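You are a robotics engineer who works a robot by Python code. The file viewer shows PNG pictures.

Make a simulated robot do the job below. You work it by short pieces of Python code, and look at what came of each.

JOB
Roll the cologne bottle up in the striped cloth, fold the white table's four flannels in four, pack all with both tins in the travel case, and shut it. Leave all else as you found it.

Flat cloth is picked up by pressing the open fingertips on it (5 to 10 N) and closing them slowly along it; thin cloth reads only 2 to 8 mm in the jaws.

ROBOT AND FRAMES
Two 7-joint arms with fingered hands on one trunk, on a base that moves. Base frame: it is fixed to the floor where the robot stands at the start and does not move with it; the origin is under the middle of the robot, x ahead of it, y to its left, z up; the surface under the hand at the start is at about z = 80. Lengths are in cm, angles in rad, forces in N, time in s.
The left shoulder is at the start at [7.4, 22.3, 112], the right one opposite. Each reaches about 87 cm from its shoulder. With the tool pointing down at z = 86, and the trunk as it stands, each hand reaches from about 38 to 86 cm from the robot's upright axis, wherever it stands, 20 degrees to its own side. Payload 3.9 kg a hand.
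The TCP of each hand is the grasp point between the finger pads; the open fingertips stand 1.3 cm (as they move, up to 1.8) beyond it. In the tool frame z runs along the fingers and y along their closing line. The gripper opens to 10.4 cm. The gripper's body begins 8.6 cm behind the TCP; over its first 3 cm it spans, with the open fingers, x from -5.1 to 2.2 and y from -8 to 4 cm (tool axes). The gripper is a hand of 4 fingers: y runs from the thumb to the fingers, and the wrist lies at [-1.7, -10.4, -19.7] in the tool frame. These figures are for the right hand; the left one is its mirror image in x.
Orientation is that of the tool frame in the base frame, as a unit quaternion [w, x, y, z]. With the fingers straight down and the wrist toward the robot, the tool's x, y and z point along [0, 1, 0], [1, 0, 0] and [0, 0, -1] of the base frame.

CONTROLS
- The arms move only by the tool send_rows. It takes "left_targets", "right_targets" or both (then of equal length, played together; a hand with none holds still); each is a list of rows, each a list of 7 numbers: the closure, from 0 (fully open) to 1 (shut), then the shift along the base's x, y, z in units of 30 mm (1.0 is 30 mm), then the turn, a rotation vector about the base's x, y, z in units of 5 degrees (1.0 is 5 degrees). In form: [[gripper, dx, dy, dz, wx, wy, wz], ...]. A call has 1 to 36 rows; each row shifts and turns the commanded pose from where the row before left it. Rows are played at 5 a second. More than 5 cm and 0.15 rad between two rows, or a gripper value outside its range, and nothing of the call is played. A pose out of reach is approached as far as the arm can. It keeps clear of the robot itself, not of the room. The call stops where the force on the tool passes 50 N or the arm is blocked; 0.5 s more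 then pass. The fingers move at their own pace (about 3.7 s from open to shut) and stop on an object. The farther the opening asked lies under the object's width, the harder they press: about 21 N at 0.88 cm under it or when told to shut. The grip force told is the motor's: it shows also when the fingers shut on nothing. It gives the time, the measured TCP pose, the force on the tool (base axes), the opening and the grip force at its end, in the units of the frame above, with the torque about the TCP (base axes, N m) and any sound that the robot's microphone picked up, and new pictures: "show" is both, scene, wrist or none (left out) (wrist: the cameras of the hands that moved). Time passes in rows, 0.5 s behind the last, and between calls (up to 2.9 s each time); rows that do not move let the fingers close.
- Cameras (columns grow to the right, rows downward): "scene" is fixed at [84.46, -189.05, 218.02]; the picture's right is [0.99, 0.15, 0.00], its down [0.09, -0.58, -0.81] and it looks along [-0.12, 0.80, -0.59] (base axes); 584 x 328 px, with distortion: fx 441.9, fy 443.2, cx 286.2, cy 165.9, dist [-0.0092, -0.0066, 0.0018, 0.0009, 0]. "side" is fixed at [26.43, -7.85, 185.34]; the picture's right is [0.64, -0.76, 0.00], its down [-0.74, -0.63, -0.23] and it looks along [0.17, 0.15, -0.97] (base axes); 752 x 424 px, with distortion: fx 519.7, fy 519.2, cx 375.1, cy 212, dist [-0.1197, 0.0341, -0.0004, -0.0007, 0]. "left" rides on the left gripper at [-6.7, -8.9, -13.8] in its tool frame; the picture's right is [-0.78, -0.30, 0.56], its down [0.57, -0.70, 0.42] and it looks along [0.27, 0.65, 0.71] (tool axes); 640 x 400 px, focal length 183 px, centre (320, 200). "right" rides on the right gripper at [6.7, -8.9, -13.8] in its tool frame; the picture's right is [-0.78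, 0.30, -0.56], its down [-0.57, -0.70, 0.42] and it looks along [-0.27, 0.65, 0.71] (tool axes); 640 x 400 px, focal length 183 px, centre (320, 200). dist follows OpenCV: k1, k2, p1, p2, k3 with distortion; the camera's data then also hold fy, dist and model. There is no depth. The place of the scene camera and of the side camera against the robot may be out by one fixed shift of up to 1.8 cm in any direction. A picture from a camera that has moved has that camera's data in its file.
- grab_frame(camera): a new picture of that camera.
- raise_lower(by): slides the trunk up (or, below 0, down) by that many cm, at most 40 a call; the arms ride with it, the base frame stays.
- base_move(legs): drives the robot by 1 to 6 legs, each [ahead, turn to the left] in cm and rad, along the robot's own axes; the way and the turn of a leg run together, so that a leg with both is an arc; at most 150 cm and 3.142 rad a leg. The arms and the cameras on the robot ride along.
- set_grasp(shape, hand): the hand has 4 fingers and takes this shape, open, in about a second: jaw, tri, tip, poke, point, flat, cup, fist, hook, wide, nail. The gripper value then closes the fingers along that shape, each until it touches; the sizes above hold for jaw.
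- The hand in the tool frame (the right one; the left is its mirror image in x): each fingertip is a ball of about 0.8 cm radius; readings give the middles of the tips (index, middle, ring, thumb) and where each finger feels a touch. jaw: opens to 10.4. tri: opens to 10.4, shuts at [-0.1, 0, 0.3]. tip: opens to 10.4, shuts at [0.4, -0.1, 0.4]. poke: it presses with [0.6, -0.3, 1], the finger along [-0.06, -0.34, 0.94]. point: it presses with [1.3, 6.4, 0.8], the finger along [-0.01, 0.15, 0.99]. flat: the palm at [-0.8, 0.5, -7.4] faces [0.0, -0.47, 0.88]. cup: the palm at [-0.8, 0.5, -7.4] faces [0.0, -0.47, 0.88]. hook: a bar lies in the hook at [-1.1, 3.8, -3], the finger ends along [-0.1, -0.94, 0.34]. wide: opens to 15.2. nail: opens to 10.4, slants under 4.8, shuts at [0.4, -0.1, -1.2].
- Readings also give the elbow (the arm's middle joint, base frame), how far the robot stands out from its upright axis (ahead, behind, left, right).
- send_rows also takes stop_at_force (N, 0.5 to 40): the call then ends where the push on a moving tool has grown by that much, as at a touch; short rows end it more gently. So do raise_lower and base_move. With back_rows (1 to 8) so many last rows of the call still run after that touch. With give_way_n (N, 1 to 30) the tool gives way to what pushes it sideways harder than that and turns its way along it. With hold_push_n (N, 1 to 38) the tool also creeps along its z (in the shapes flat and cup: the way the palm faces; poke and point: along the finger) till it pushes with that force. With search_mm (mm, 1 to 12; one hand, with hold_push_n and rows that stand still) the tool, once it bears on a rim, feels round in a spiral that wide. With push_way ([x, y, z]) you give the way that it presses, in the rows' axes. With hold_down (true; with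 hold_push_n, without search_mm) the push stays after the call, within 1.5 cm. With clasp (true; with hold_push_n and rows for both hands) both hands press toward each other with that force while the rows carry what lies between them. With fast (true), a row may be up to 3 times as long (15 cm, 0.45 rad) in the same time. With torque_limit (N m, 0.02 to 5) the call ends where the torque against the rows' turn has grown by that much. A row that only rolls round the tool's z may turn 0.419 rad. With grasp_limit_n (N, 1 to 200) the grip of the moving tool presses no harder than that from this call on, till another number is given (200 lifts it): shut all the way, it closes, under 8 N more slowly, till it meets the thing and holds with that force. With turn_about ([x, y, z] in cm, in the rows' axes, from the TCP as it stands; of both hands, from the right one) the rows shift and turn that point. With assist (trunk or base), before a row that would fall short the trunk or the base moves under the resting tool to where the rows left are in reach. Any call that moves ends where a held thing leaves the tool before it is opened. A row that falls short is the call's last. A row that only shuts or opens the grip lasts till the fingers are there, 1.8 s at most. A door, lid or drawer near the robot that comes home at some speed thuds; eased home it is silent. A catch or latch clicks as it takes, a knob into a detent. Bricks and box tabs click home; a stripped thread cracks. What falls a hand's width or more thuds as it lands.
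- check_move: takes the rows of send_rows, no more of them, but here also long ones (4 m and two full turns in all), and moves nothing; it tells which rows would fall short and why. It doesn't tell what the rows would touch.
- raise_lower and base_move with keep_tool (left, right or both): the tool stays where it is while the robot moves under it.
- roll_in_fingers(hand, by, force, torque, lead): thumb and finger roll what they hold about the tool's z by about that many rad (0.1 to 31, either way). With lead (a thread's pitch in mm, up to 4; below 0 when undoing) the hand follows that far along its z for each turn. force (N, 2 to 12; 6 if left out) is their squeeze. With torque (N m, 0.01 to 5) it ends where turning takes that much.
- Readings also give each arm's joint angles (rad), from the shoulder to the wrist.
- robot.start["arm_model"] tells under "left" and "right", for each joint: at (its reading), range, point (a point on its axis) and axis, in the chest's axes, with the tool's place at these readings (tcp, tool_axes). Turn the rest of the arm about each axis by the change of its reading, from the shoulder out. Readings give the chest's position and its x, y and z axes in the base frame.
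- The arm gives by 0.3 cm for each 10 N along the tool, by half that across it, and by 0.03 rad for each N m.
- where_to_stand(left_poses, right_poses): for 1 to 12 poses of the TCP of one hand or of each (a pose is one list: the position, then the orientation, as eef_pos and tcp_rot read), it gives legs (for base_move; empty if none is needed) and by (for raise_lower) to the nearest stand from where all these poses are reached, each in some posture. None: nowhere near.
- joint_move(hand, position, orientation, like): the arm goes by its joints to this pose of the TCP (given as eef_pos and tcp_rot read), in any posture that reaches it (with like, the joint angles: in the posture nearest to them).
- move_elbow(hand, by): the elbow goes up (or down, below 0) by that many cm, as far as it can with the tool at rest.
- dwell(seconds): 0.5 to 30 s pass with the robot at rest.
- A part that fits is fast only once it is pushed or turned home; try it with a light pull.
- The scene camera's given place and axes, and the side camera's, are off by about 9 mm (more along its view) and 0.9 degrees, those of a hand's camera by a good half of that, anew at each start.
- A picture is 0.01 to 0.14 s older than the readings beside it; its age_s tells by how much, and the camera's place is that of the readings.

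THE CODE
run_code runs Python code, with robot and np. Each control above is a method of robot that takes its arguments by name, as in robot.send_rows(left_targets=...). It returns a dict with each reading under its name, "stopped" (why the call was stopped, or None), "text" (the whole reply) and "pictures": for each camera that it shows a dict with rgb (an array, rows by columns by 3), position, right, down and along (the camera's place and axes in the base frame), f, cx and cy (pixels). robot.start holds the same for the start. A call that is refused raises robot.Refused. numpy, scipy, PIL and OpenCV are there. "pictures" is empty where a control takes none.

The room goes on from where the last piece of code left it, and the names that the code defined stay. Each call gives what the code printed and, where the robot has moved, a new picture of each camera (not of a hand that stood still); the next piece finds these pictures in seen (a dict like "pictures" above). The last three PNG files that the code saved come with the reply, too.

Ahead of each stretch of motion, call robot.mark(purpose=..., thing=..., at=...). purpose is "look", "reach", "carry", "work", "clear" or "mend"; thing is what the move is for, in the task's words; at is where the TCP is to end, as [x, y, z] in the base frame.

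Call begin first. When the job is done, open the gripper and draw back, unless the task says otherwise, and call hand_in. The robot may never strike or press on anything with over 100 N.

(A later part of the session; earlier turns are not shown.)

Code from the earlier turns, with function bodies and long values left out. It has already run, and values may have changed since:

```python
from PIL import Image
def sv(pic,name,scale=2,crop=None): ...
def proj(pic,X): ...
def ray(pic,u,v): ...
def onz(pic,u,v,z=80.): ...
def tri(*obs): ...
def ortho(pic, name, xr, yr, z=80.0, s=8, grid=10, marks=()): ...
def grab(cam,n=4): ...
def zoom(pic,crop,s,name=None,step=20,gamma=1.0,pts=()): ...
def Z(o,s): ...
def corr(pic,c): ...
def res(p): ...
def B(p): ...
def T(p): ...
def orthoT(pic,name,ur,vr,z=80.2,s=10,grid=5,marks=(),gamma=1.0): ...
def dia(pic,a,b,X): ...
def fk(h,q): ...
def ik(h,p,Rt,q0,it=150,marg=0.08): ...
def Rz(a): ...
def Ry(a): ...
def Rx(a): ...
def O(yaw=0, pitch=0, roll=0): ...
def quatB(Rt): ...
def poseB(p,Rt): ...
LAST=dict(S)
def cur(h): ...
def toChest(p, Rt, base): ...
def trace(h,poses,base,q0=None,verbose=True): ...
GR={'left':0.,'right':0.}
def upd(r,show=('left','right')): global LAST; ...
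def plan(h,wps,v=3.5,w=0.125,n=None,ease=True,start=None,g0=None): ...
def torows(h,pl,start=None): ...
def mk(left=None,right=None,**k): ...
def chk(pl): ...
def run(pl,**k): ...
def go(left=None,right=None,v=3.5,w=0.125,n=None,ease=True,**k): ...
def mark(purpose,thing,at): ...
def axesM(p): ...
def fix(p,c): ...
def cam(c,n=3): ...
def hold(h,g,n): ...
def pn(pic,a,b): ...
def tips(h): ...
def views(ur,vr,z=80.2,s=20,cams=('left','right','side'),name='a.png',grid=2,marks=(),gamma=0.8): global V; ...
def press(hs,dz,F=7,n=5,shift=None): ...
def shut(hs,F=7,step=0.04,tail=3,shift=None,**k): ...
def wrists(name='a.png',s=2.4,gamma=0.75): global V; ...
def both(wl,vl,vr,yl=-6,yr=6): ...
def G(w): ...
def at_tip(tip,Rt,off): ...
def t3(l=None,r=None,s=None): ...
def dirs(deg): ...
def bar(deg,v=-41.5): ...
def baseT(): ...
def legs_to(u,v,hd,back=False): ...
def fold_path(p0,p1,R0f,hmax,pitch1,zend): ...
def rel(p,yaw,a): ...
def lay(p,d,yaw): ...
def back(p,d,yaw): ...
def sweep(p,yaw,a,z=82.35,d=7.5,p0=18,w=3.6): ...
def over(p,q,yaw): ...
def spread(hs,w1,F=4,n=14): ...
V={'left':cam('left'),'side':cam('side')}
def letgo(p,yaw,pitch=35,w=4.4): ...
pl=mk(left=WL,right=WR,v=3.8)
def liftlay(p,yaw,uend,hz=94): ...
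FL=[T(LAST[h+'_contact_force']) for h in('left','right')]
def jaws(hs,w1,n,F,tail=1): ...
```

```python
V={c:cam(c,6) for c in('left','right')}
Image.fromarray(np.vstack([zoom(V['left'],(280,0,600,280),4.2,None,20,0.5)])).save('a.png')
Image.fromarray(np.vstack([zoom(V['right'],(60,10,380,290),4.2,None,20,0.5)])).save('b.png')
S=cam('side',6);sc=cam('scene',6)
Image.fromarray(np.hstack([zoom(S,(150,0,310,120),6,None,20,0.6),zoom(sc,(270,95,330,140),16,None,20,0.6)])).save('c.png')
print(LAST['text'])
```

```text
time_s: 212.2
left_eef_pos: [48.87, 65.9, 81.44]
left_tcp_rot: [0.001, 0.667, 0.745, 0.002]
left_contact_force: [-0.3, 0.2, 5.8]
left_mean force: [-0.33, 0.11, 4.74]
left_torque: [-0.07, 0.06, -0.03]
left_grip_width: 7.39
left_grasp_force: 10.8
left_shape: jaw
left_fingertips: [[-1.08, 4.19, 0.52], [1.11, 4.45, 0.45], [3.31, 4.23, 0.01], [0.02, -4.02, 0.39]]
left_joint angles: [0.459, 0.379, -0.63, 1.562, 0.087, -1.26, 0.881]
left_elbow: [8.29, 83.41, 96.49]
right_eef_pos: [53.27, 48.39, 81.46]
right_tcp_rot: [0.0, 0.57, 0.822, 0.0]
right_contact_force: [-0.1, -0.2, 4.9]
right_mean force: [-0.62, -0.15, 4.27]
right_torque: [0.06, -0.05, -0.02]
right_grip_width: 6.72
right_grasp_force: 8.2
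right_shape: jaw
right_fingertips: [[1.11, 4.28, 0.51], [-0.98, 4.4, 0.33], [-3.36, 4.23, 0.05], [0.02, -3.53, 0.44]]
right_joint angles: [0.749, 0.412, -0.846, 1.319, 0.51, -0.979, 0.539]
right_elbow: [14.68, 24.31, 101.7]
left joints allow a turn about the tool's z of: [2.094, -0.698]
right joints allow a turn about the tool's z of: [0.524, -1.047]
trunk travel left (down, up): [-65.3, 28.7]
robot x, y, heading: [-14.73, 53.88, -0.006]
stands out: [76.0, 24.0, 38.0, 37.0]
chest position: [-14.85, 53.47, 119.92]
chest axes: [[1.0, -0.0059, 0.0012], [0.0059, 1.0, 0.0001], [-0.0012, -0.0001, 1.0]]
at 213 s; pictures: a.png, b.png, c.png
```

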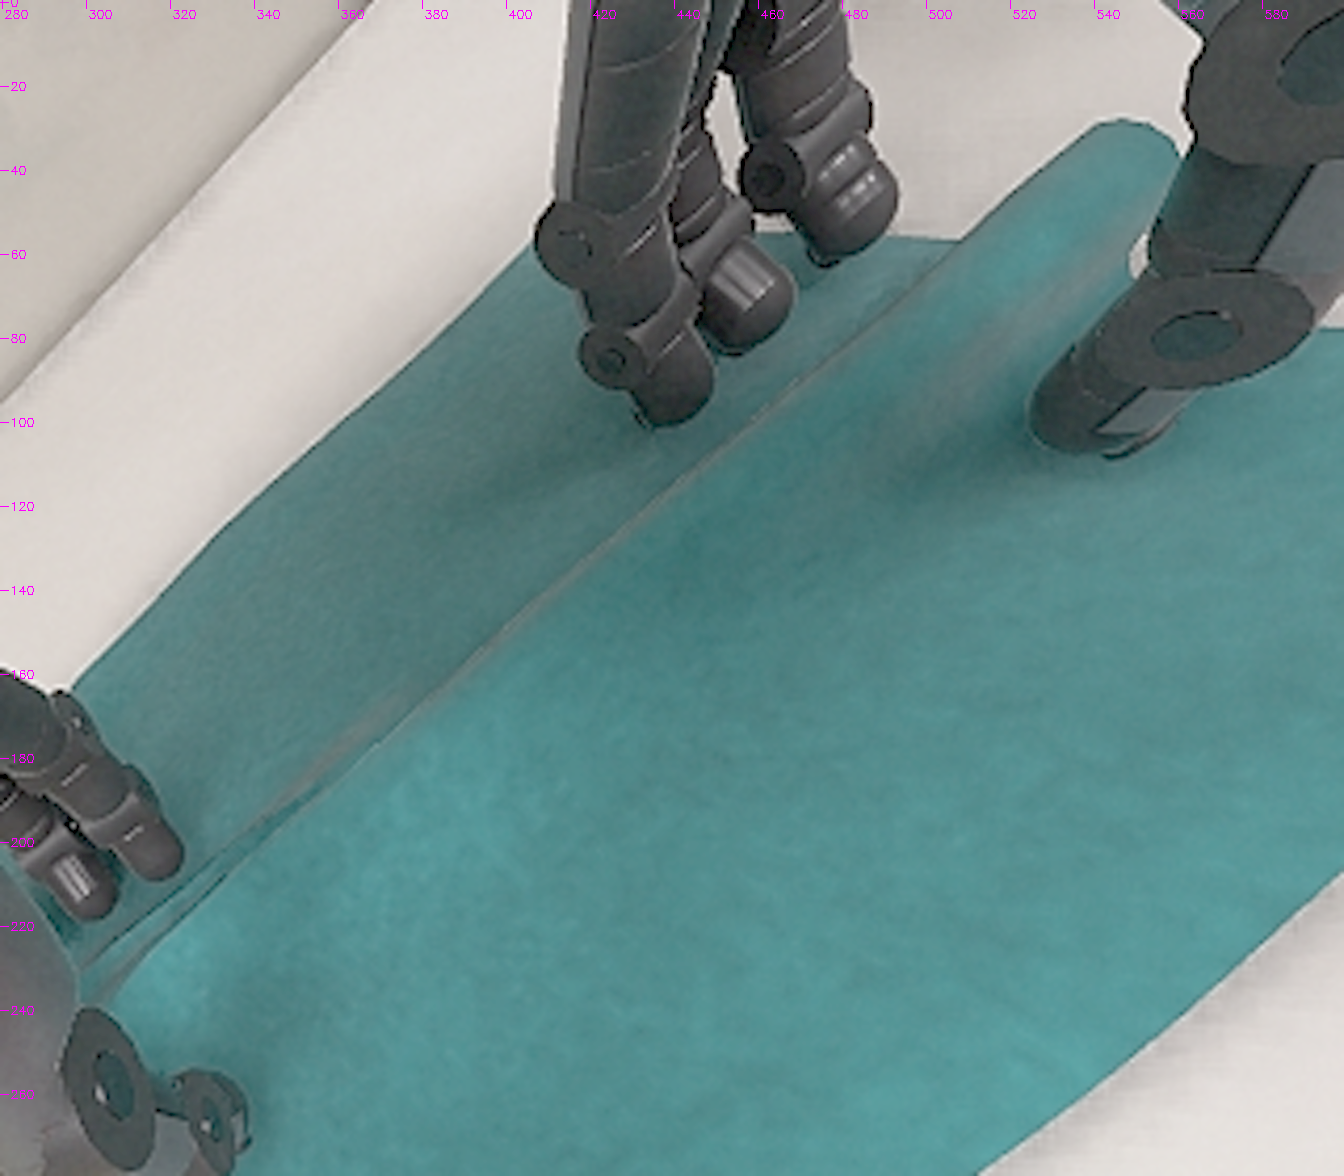

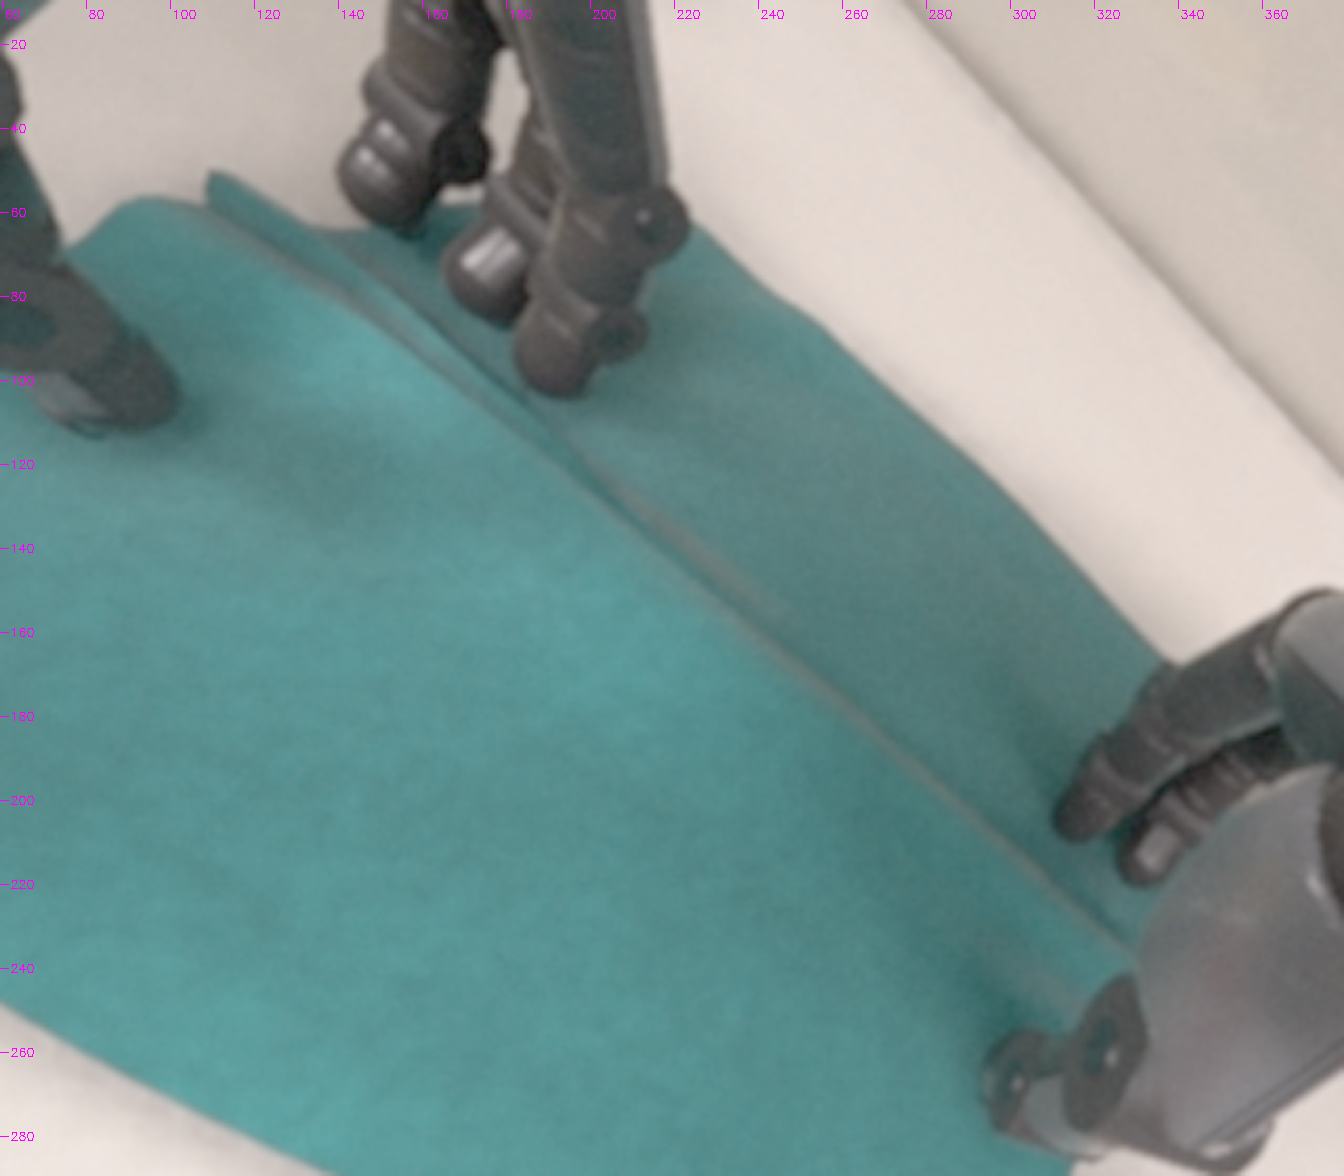

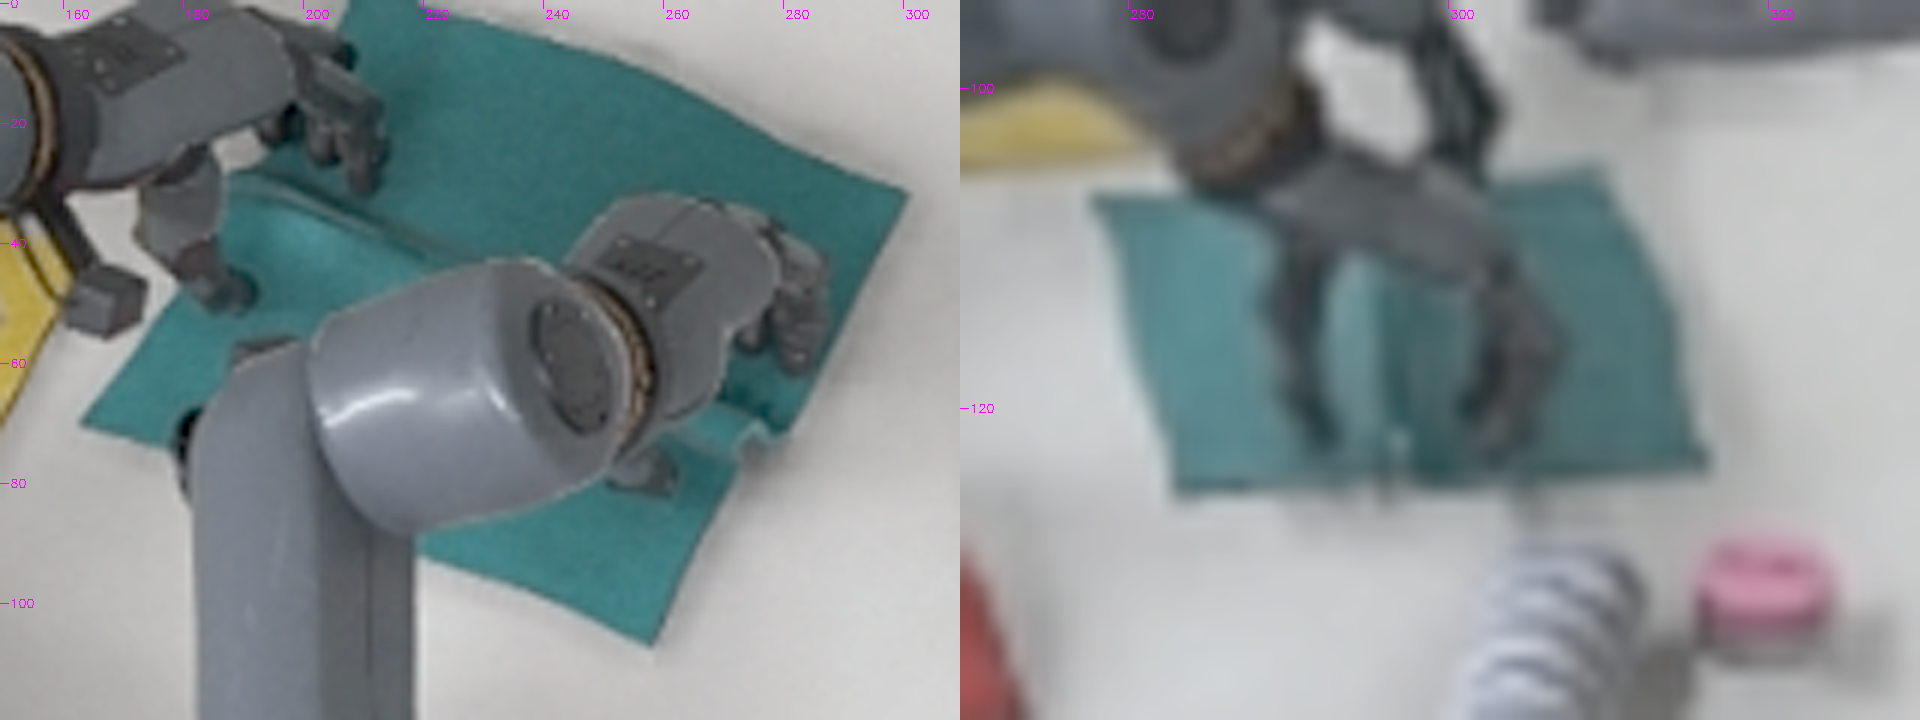

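```python
jaws(('left','right'),10.2,7,8,tail=2)
views((44,80),(26,62),z=80.3,s=18,cams=('left','right','side'),name='a.png',marks=[tuple(t[:2]) for h in('left','right') for t in tips(h)])
print(tips('left'),tips('right'),LAST['left_torque'],LAST['right_torque'])
Image.fromarray(np.hstack([zoom(V['left'],(280,0,600,280),3,None,20,0.5),zoom(V['right'],(60,10,380,290),3,None,20,0.5)])).save('b.png')
```

```text
t 225.4 stopped: None
  left [62.76 52.73 81.3 ] z [ 0.  0. -1.] y [ 0.99 -0.12  0.  ] F [0.56 0.18 2.9 ] w 8.93 gf 0.0 elb [27.4  79.2  96.39]
  right [63.12 34.79 81.31] z [ 0.01  0.   -1.  ] y [0.99 0.12 0.01] F [-0.06 -0.7   7.9 ] w 8.86 gf 0.1 elb [ 19.73  20.27 101.5 ]
   > left_mean force: [0.15, 0.3, 5.5]
   > right_mean force: [-0.18, -0.41, 7.81]
   > left joints allow a turn about the tool's z of: [2.094, -0.698]
   > right joints allow a turn about the tool's z of: [0.524, -1.047]
[[68.5  50.78 81.04]
 [68.84 53.09 81.05]
 [68.93 55.51 81.18]
 [57.31 53.27 81.12]] [[67.93 36.51 80.94]
 [69.09 34.43 81.  ]
 [69.46 32.1  81.38]
 [57.6  34.19 81.09]] [-0.03, -0.02, -0.05] [0.17, -0.27, -0.03]
at 226 s; pictures: scene, right, left, side, a.png, b.png
```

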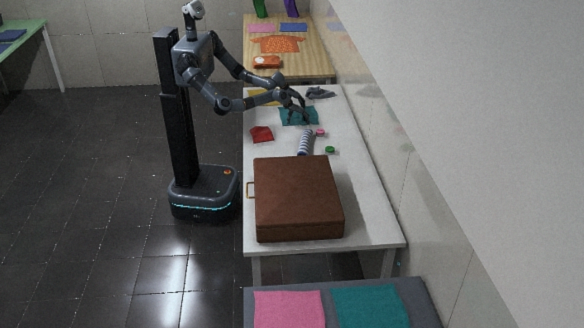

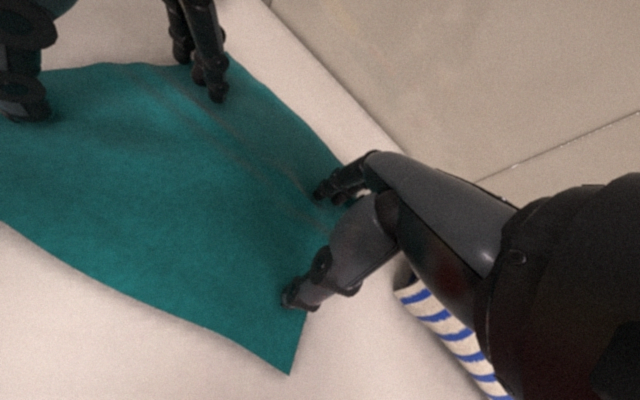

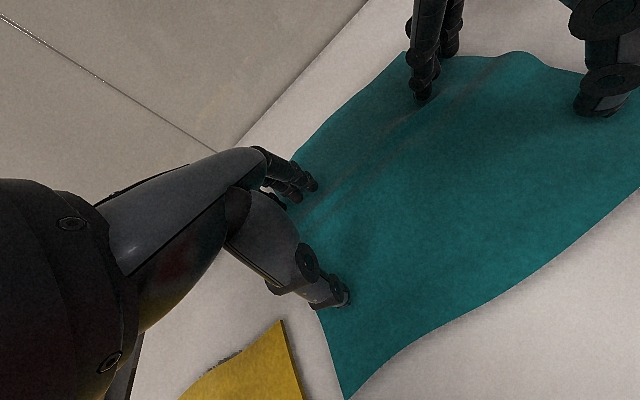

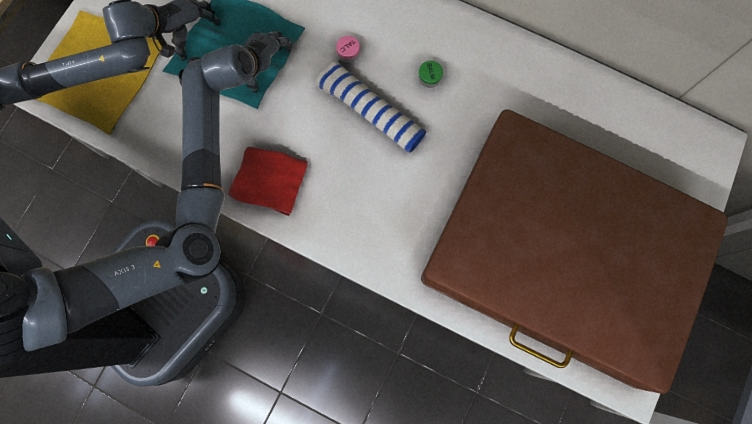

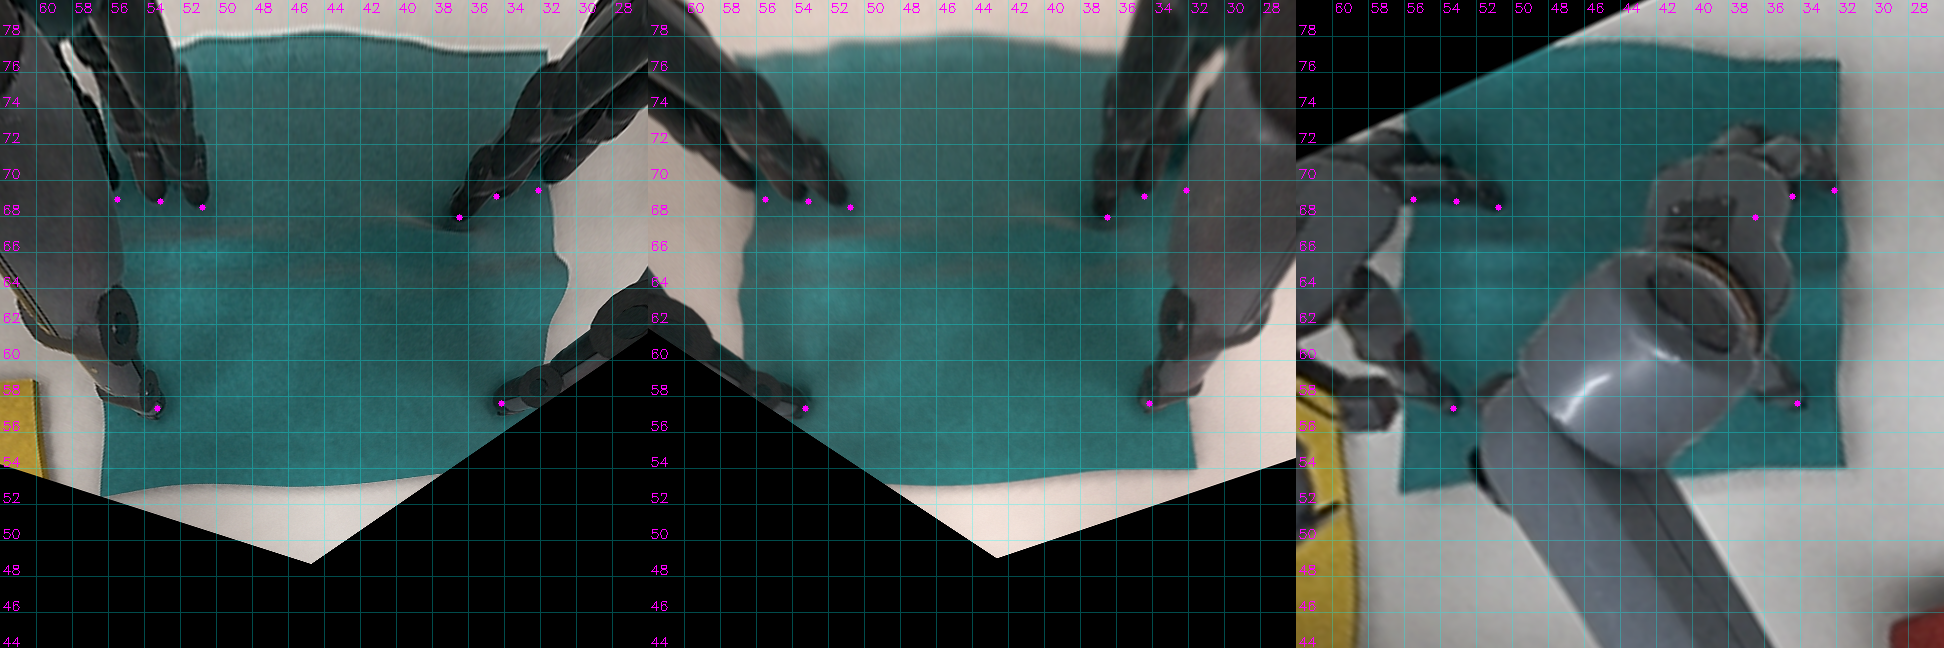

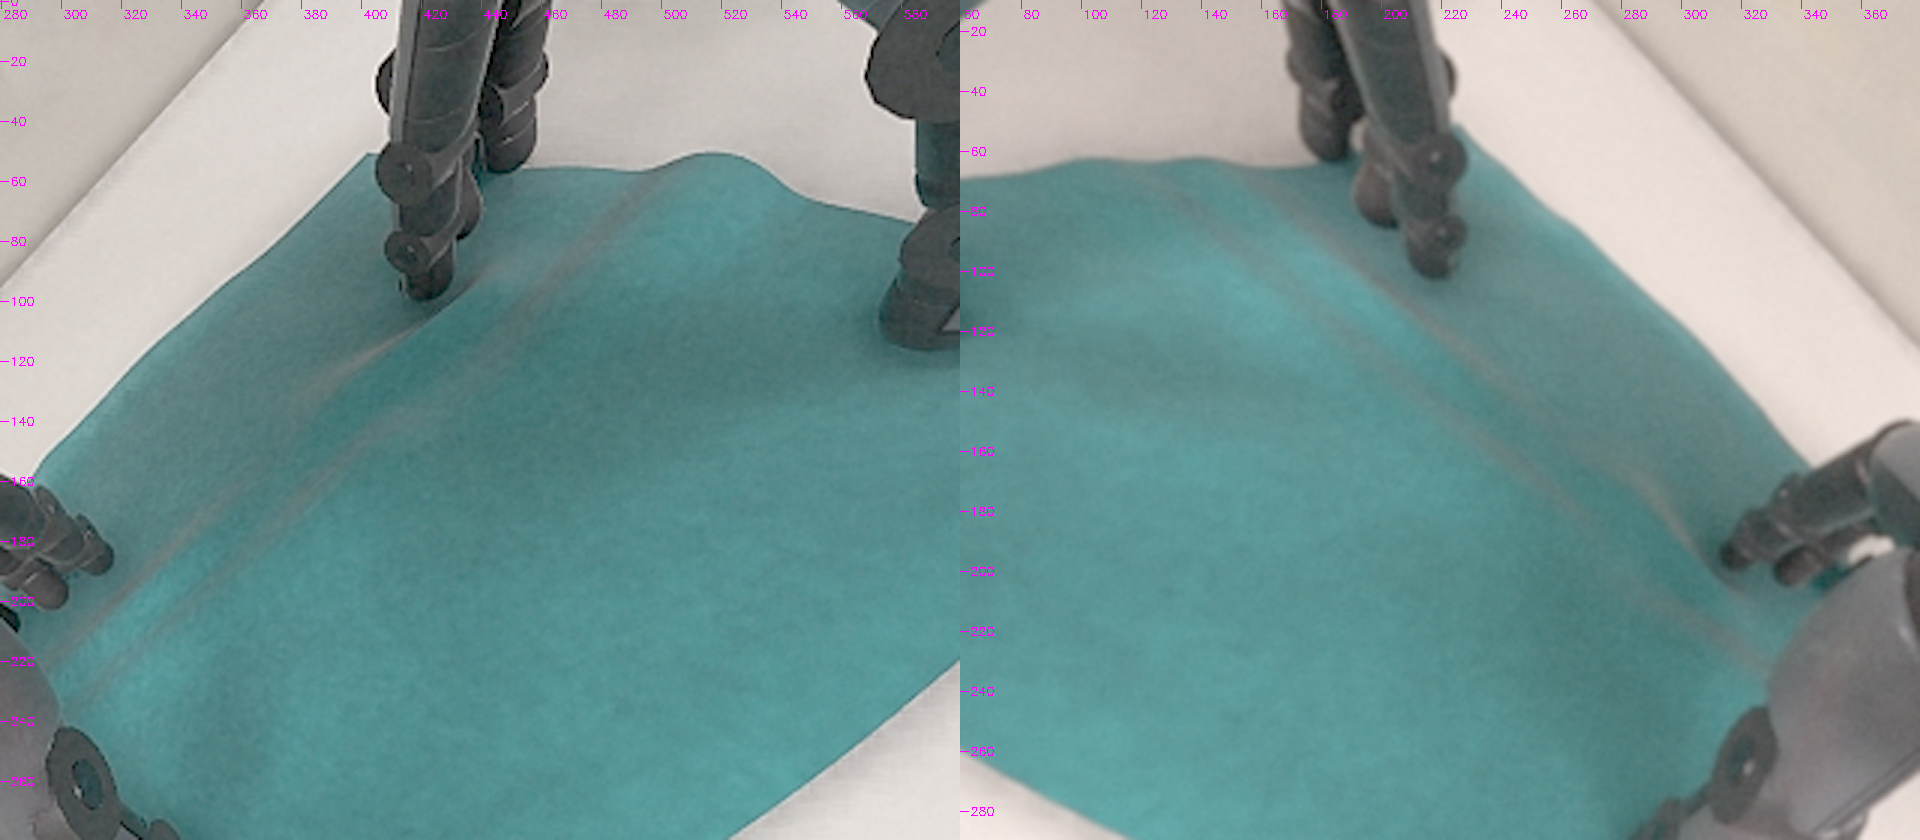

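```python
pL,_=cur('left');pR,_=cur('right')
pl=mk(left=[(pL+[0,0,1.6],O(-7),G(9.8)),((64.6,52.7,83.3),O(-7),G(8.3)),((65.0,52.7,82.4),O(-7),G(7.6))],
      right=[(pR+[0,0,1.6],O(7),G(9.8)),((64.8,34.8,83.3),O(7),G(8.3)),((65.2,34.8,82.4),O(7),G(7.6))],v=1.5)
mark('mend','teal flannel',(65,52.7,81.4))
run(pl)
press(('left','right'),0.9,F=7,n=1)
print(tips('left'),tips('right'))
mark('work','teal flannel',(65,52.7,81.4))
shut(('left','right'),F=7,step=0.035)
views((44,80),(26,62),z=80.3,s=18,cams=('left','right','side'),name='a.png',marks=[tuple(t[:2]) for h in('left','right') for t in tips(h)])
Image.fromarray(np.hstack([zoom(V['left'],(280,0,600,280),3,None,20,0.5),zoom(V['right'],(60,10,380,290),3,None,20,0.5)])).save('b.png')
```

```text
t 228.2 stopped: None
  left [65.06 52.72 82.18] z [-0.01  0.   -1.  ] y [ 0.99 -0.12 -0.01] F [0.26 0.25 0.1 ] w 8.0 gf 3.6 elb [28.9  78.24 97.41]
  right [65.13 34.76 81.91] z [-0.02 -0.   -1.  ] y [ 0.99  0.12 -0.02] F [-0.32 -0.03  0.2 ] w 7.2 gf 0.0 elb [ 21.72  21.67 102.89]
   > left joints allow a turn about the tool's z of: [1.92, -0.698]
   > right joints allow a turn about the tool's z of: [0.524, -0.873]
t 229.1 stopped: None
  left [65.01 52.71 81.37] z [ 0.01 -0.   -1.  ] y [ 0.99 -0.12  0.01] F [1.11 0.76 8.9 ] w 7.68 gf 0.0 elb [28.69 78.19 97.19]
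  right [65.19 34.75 81.33] z [-0. -0. -1.] y [ 0.99  0.12 -0.  ] F [-0.83 -1.76 11.  ] w 7.55 gf 0.1 elb [ 21.68  21.97 102.72]
   > left joints allow a turn about the tool's z of: [1.745, -0.698]
   > right joints allow a turn about the tool's z of: [0.524, -0.873]
[[69.43 51.05 81.11]
 [69.64 53.26 81.03]
 [69.96 55.56 81.44]
 [60.34 53.29 81.06]] [[69.6  36.43 80.93]
 [69.71 34.27 81.06]
 [70.17 31.97 81.4 ]
 [60.54 34.16 81.  ]]
t 240.6 stopped: None
  left [65.08 52.53 81.4 ] z [ 0.01 -0.   -1.  ] y [ 0.99 -0.13  0.01] F [ 1.09 -2.32  7.8 ] w 1.09 gf 20.8 elb [28.69 78.06 97.19]
  right [65.14 35.03 81.36] z [-0.01  0.   -1.  ] y [ 0.99  0.13 -0.01] F [0.33 3.11 7.6 ] w 1.15 gf 21.0 elb [ 21.68  21.97 102.72]
   > left_mean force: [1.01, -1.14, 6.99]
   > right_mean force: [-0.16, 1.62, 6.91]
   > left joints allow a turn about the tool's z of: [1.745, -0.698]
   > right joints allow a turn about the tool's z of: [0.524, -0.873]
at 241 s; pictures: scene, right, left, side, a.png, b.png
```

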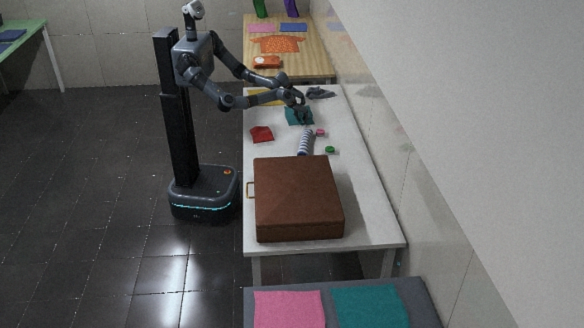

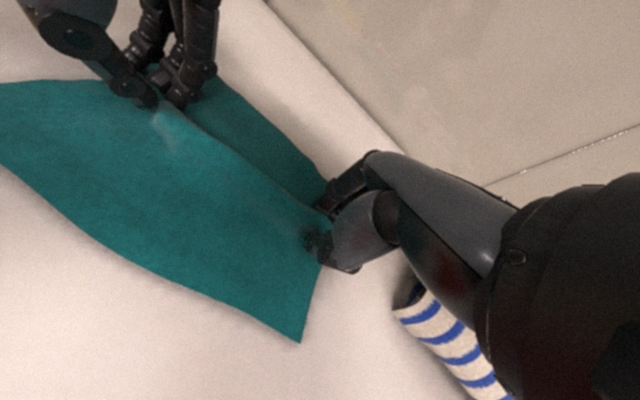

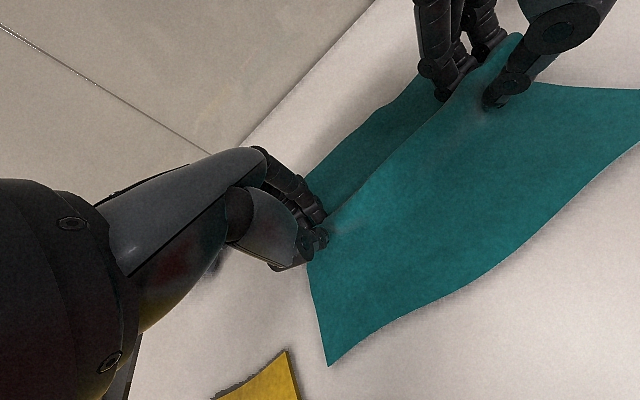

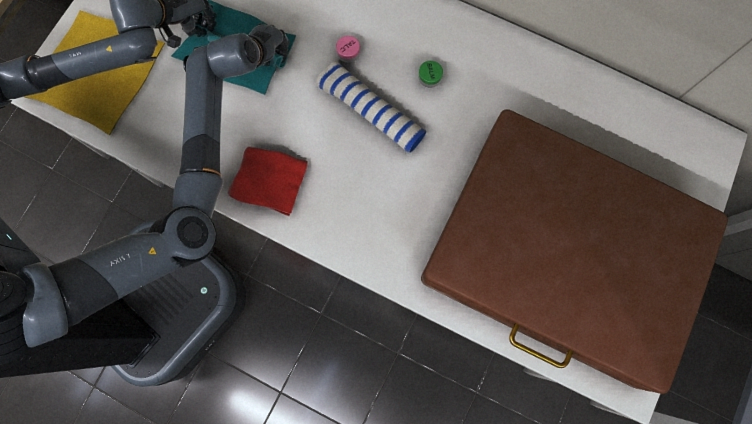

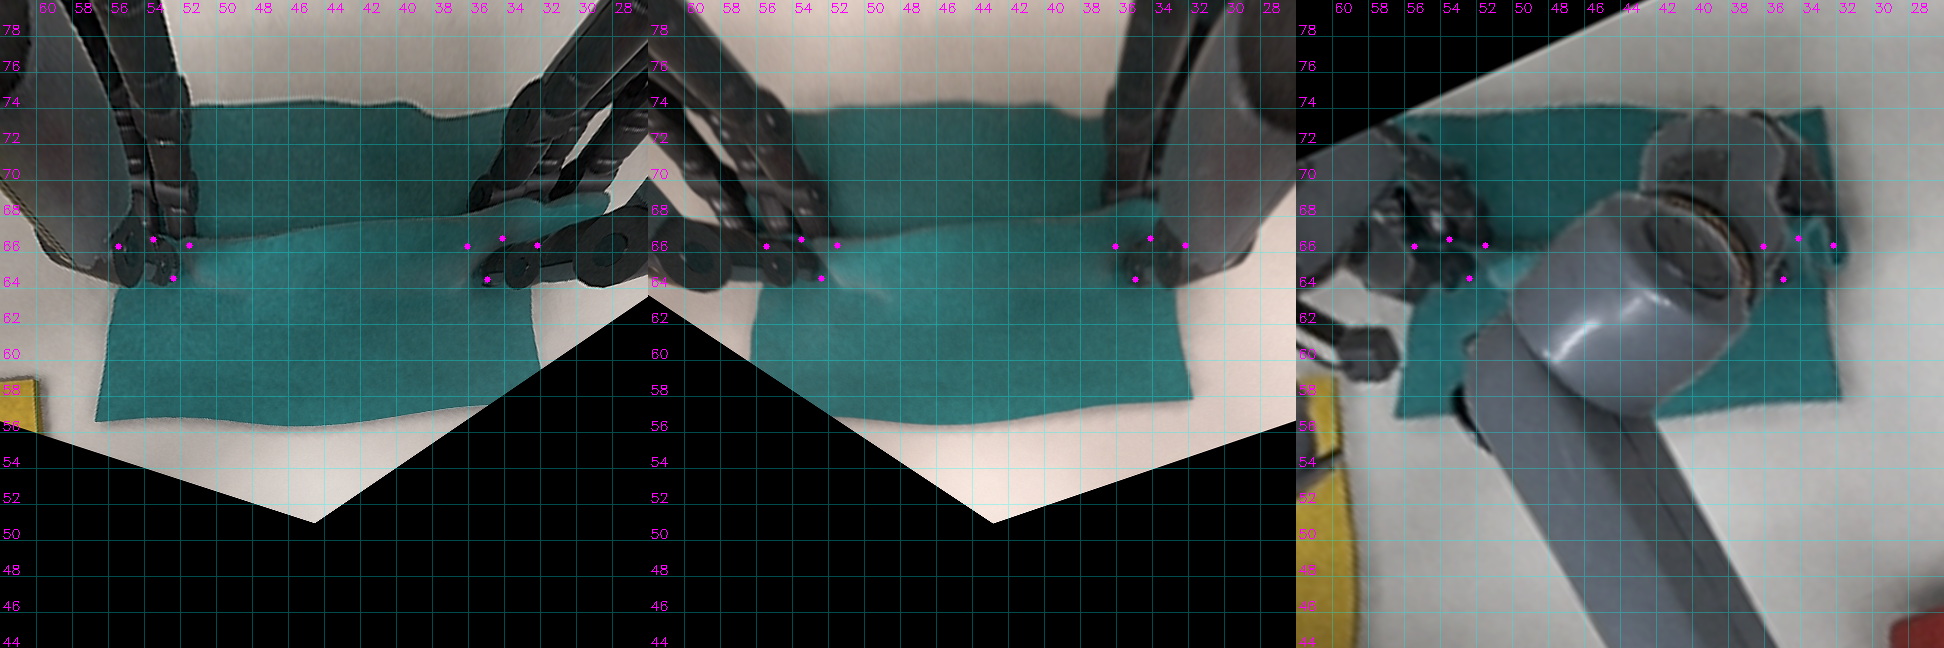

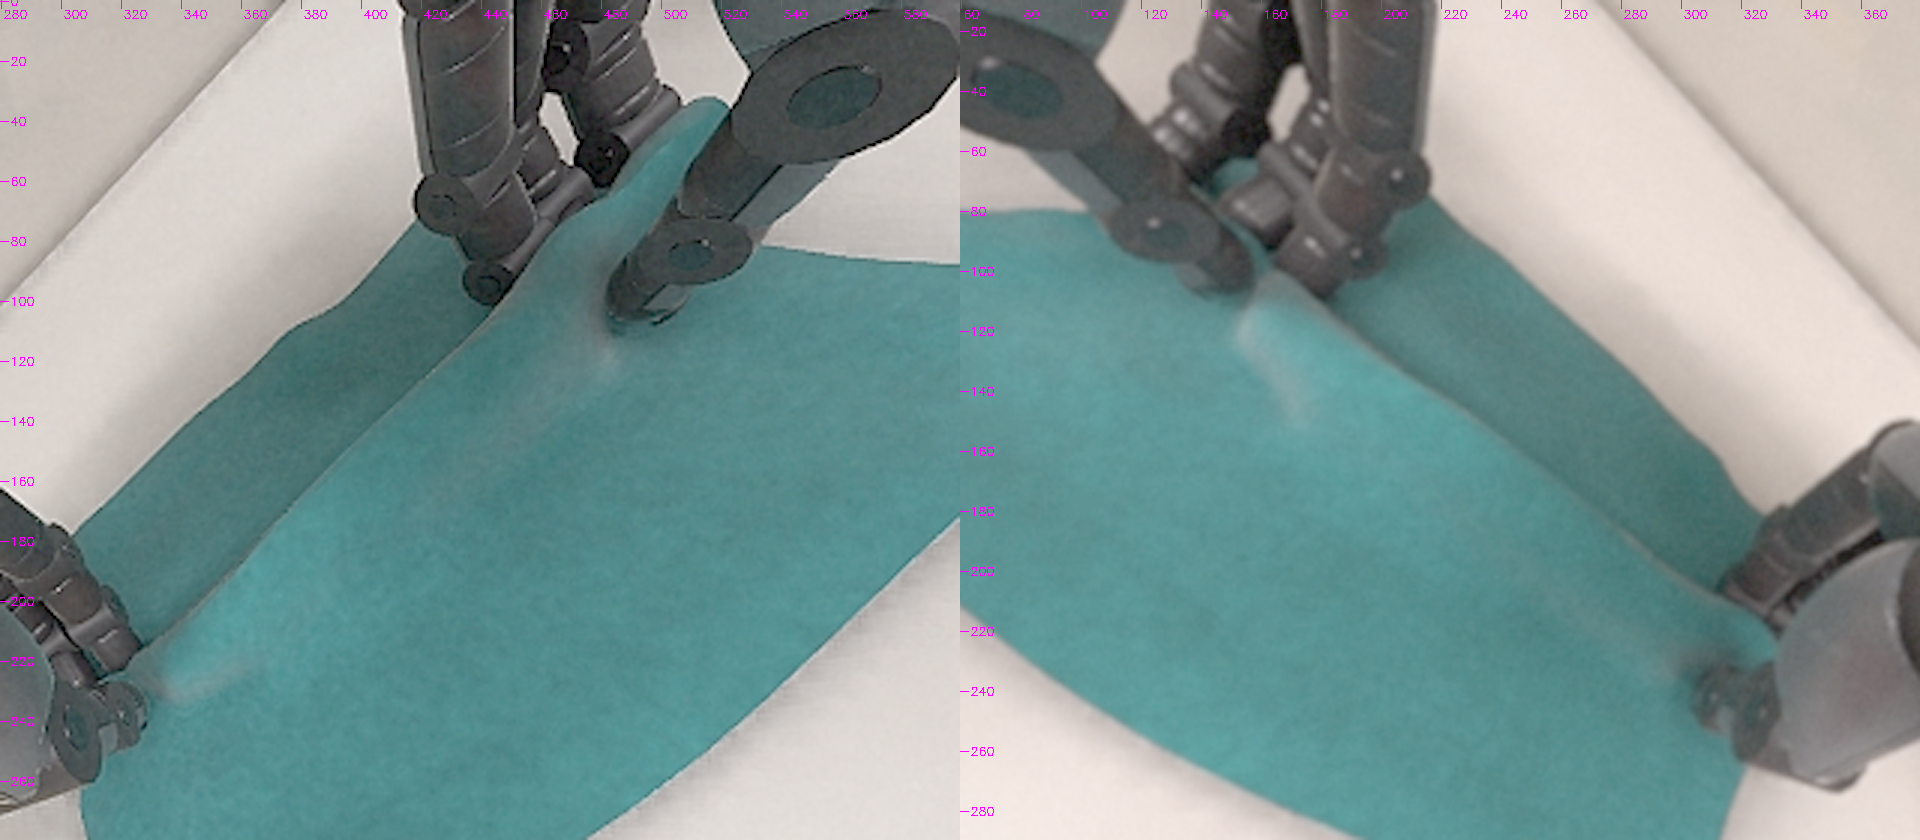

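```python
pL,_=cur('left');pR,_=cur('right')
def lift2(p,yaw,u1,hz=94):
    f=lambda u,z:np.array([u,p[1],z])
    return [(f(p[0],86.5),O(yaw,1),1),(f(p[0]-1.5,hz-1.5),O(yaw,10),1),(f(u1,hz),O(yaw,22),1)]
pl=mk(left=lift2(pL,-7,60),right=lift2(pR,7,60),v=2.5)
r=chk(pl)
if 'every row' in r['text']:
    mark('work','teal flannel',pl['left'][-1][0])
    run(pl)
    wrists('a.png')
    sc=cam('scene',5);S=cam('side',4)
    Image.fromarray(np.hstack([zoom(S,(130,0,310,140),5,None,20,0.6),zoom(sc,(260,80,330,130),14,None,20,0.6)])).save('c.png')
```

```text
8 rows: every row is in reach
left fingertips at the last pose, as now bent (base frame): [[47.7, 64.6, 93.5], [47.5, 66.5, 93.6], [46.6, 68.3, 93.7], [45.7, 65.0, 93.2]]
right fingertips at the last pose, as now bent (base frame): [[51.2, 48.9, 93.6], [52.1, 47.2, 93.7], [52.1, 45.2, 93.7], [49.6, 47.6, 93.1]]
t 242.7 stopped: None
  left [60.03 52.67 93.42] z [ 0.36 -0.04 -0.93] y [ 0.93 -0.11  0.36] F [-0.22 -2.21 -0.5 ] w 0.93 gf 20.9 elb [24.6  82.55 95.6 ]
  right [60.02 34.91 93.36] z [ 0.36  0.05 -0.93] y [0.93 0.11 0.36] F [0.   2.16 0.3 ] w 1.02 gf 20.7 elb [13.26 15.95 99.49]
   > left joints allow a turn about the tool's z of: [4.538, -0.873]
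   > right joints allow a turn about the tool's z of: [0.698, -3.665]
at 244 s; pictures: scene, right, left, side, a.png, c.png
```

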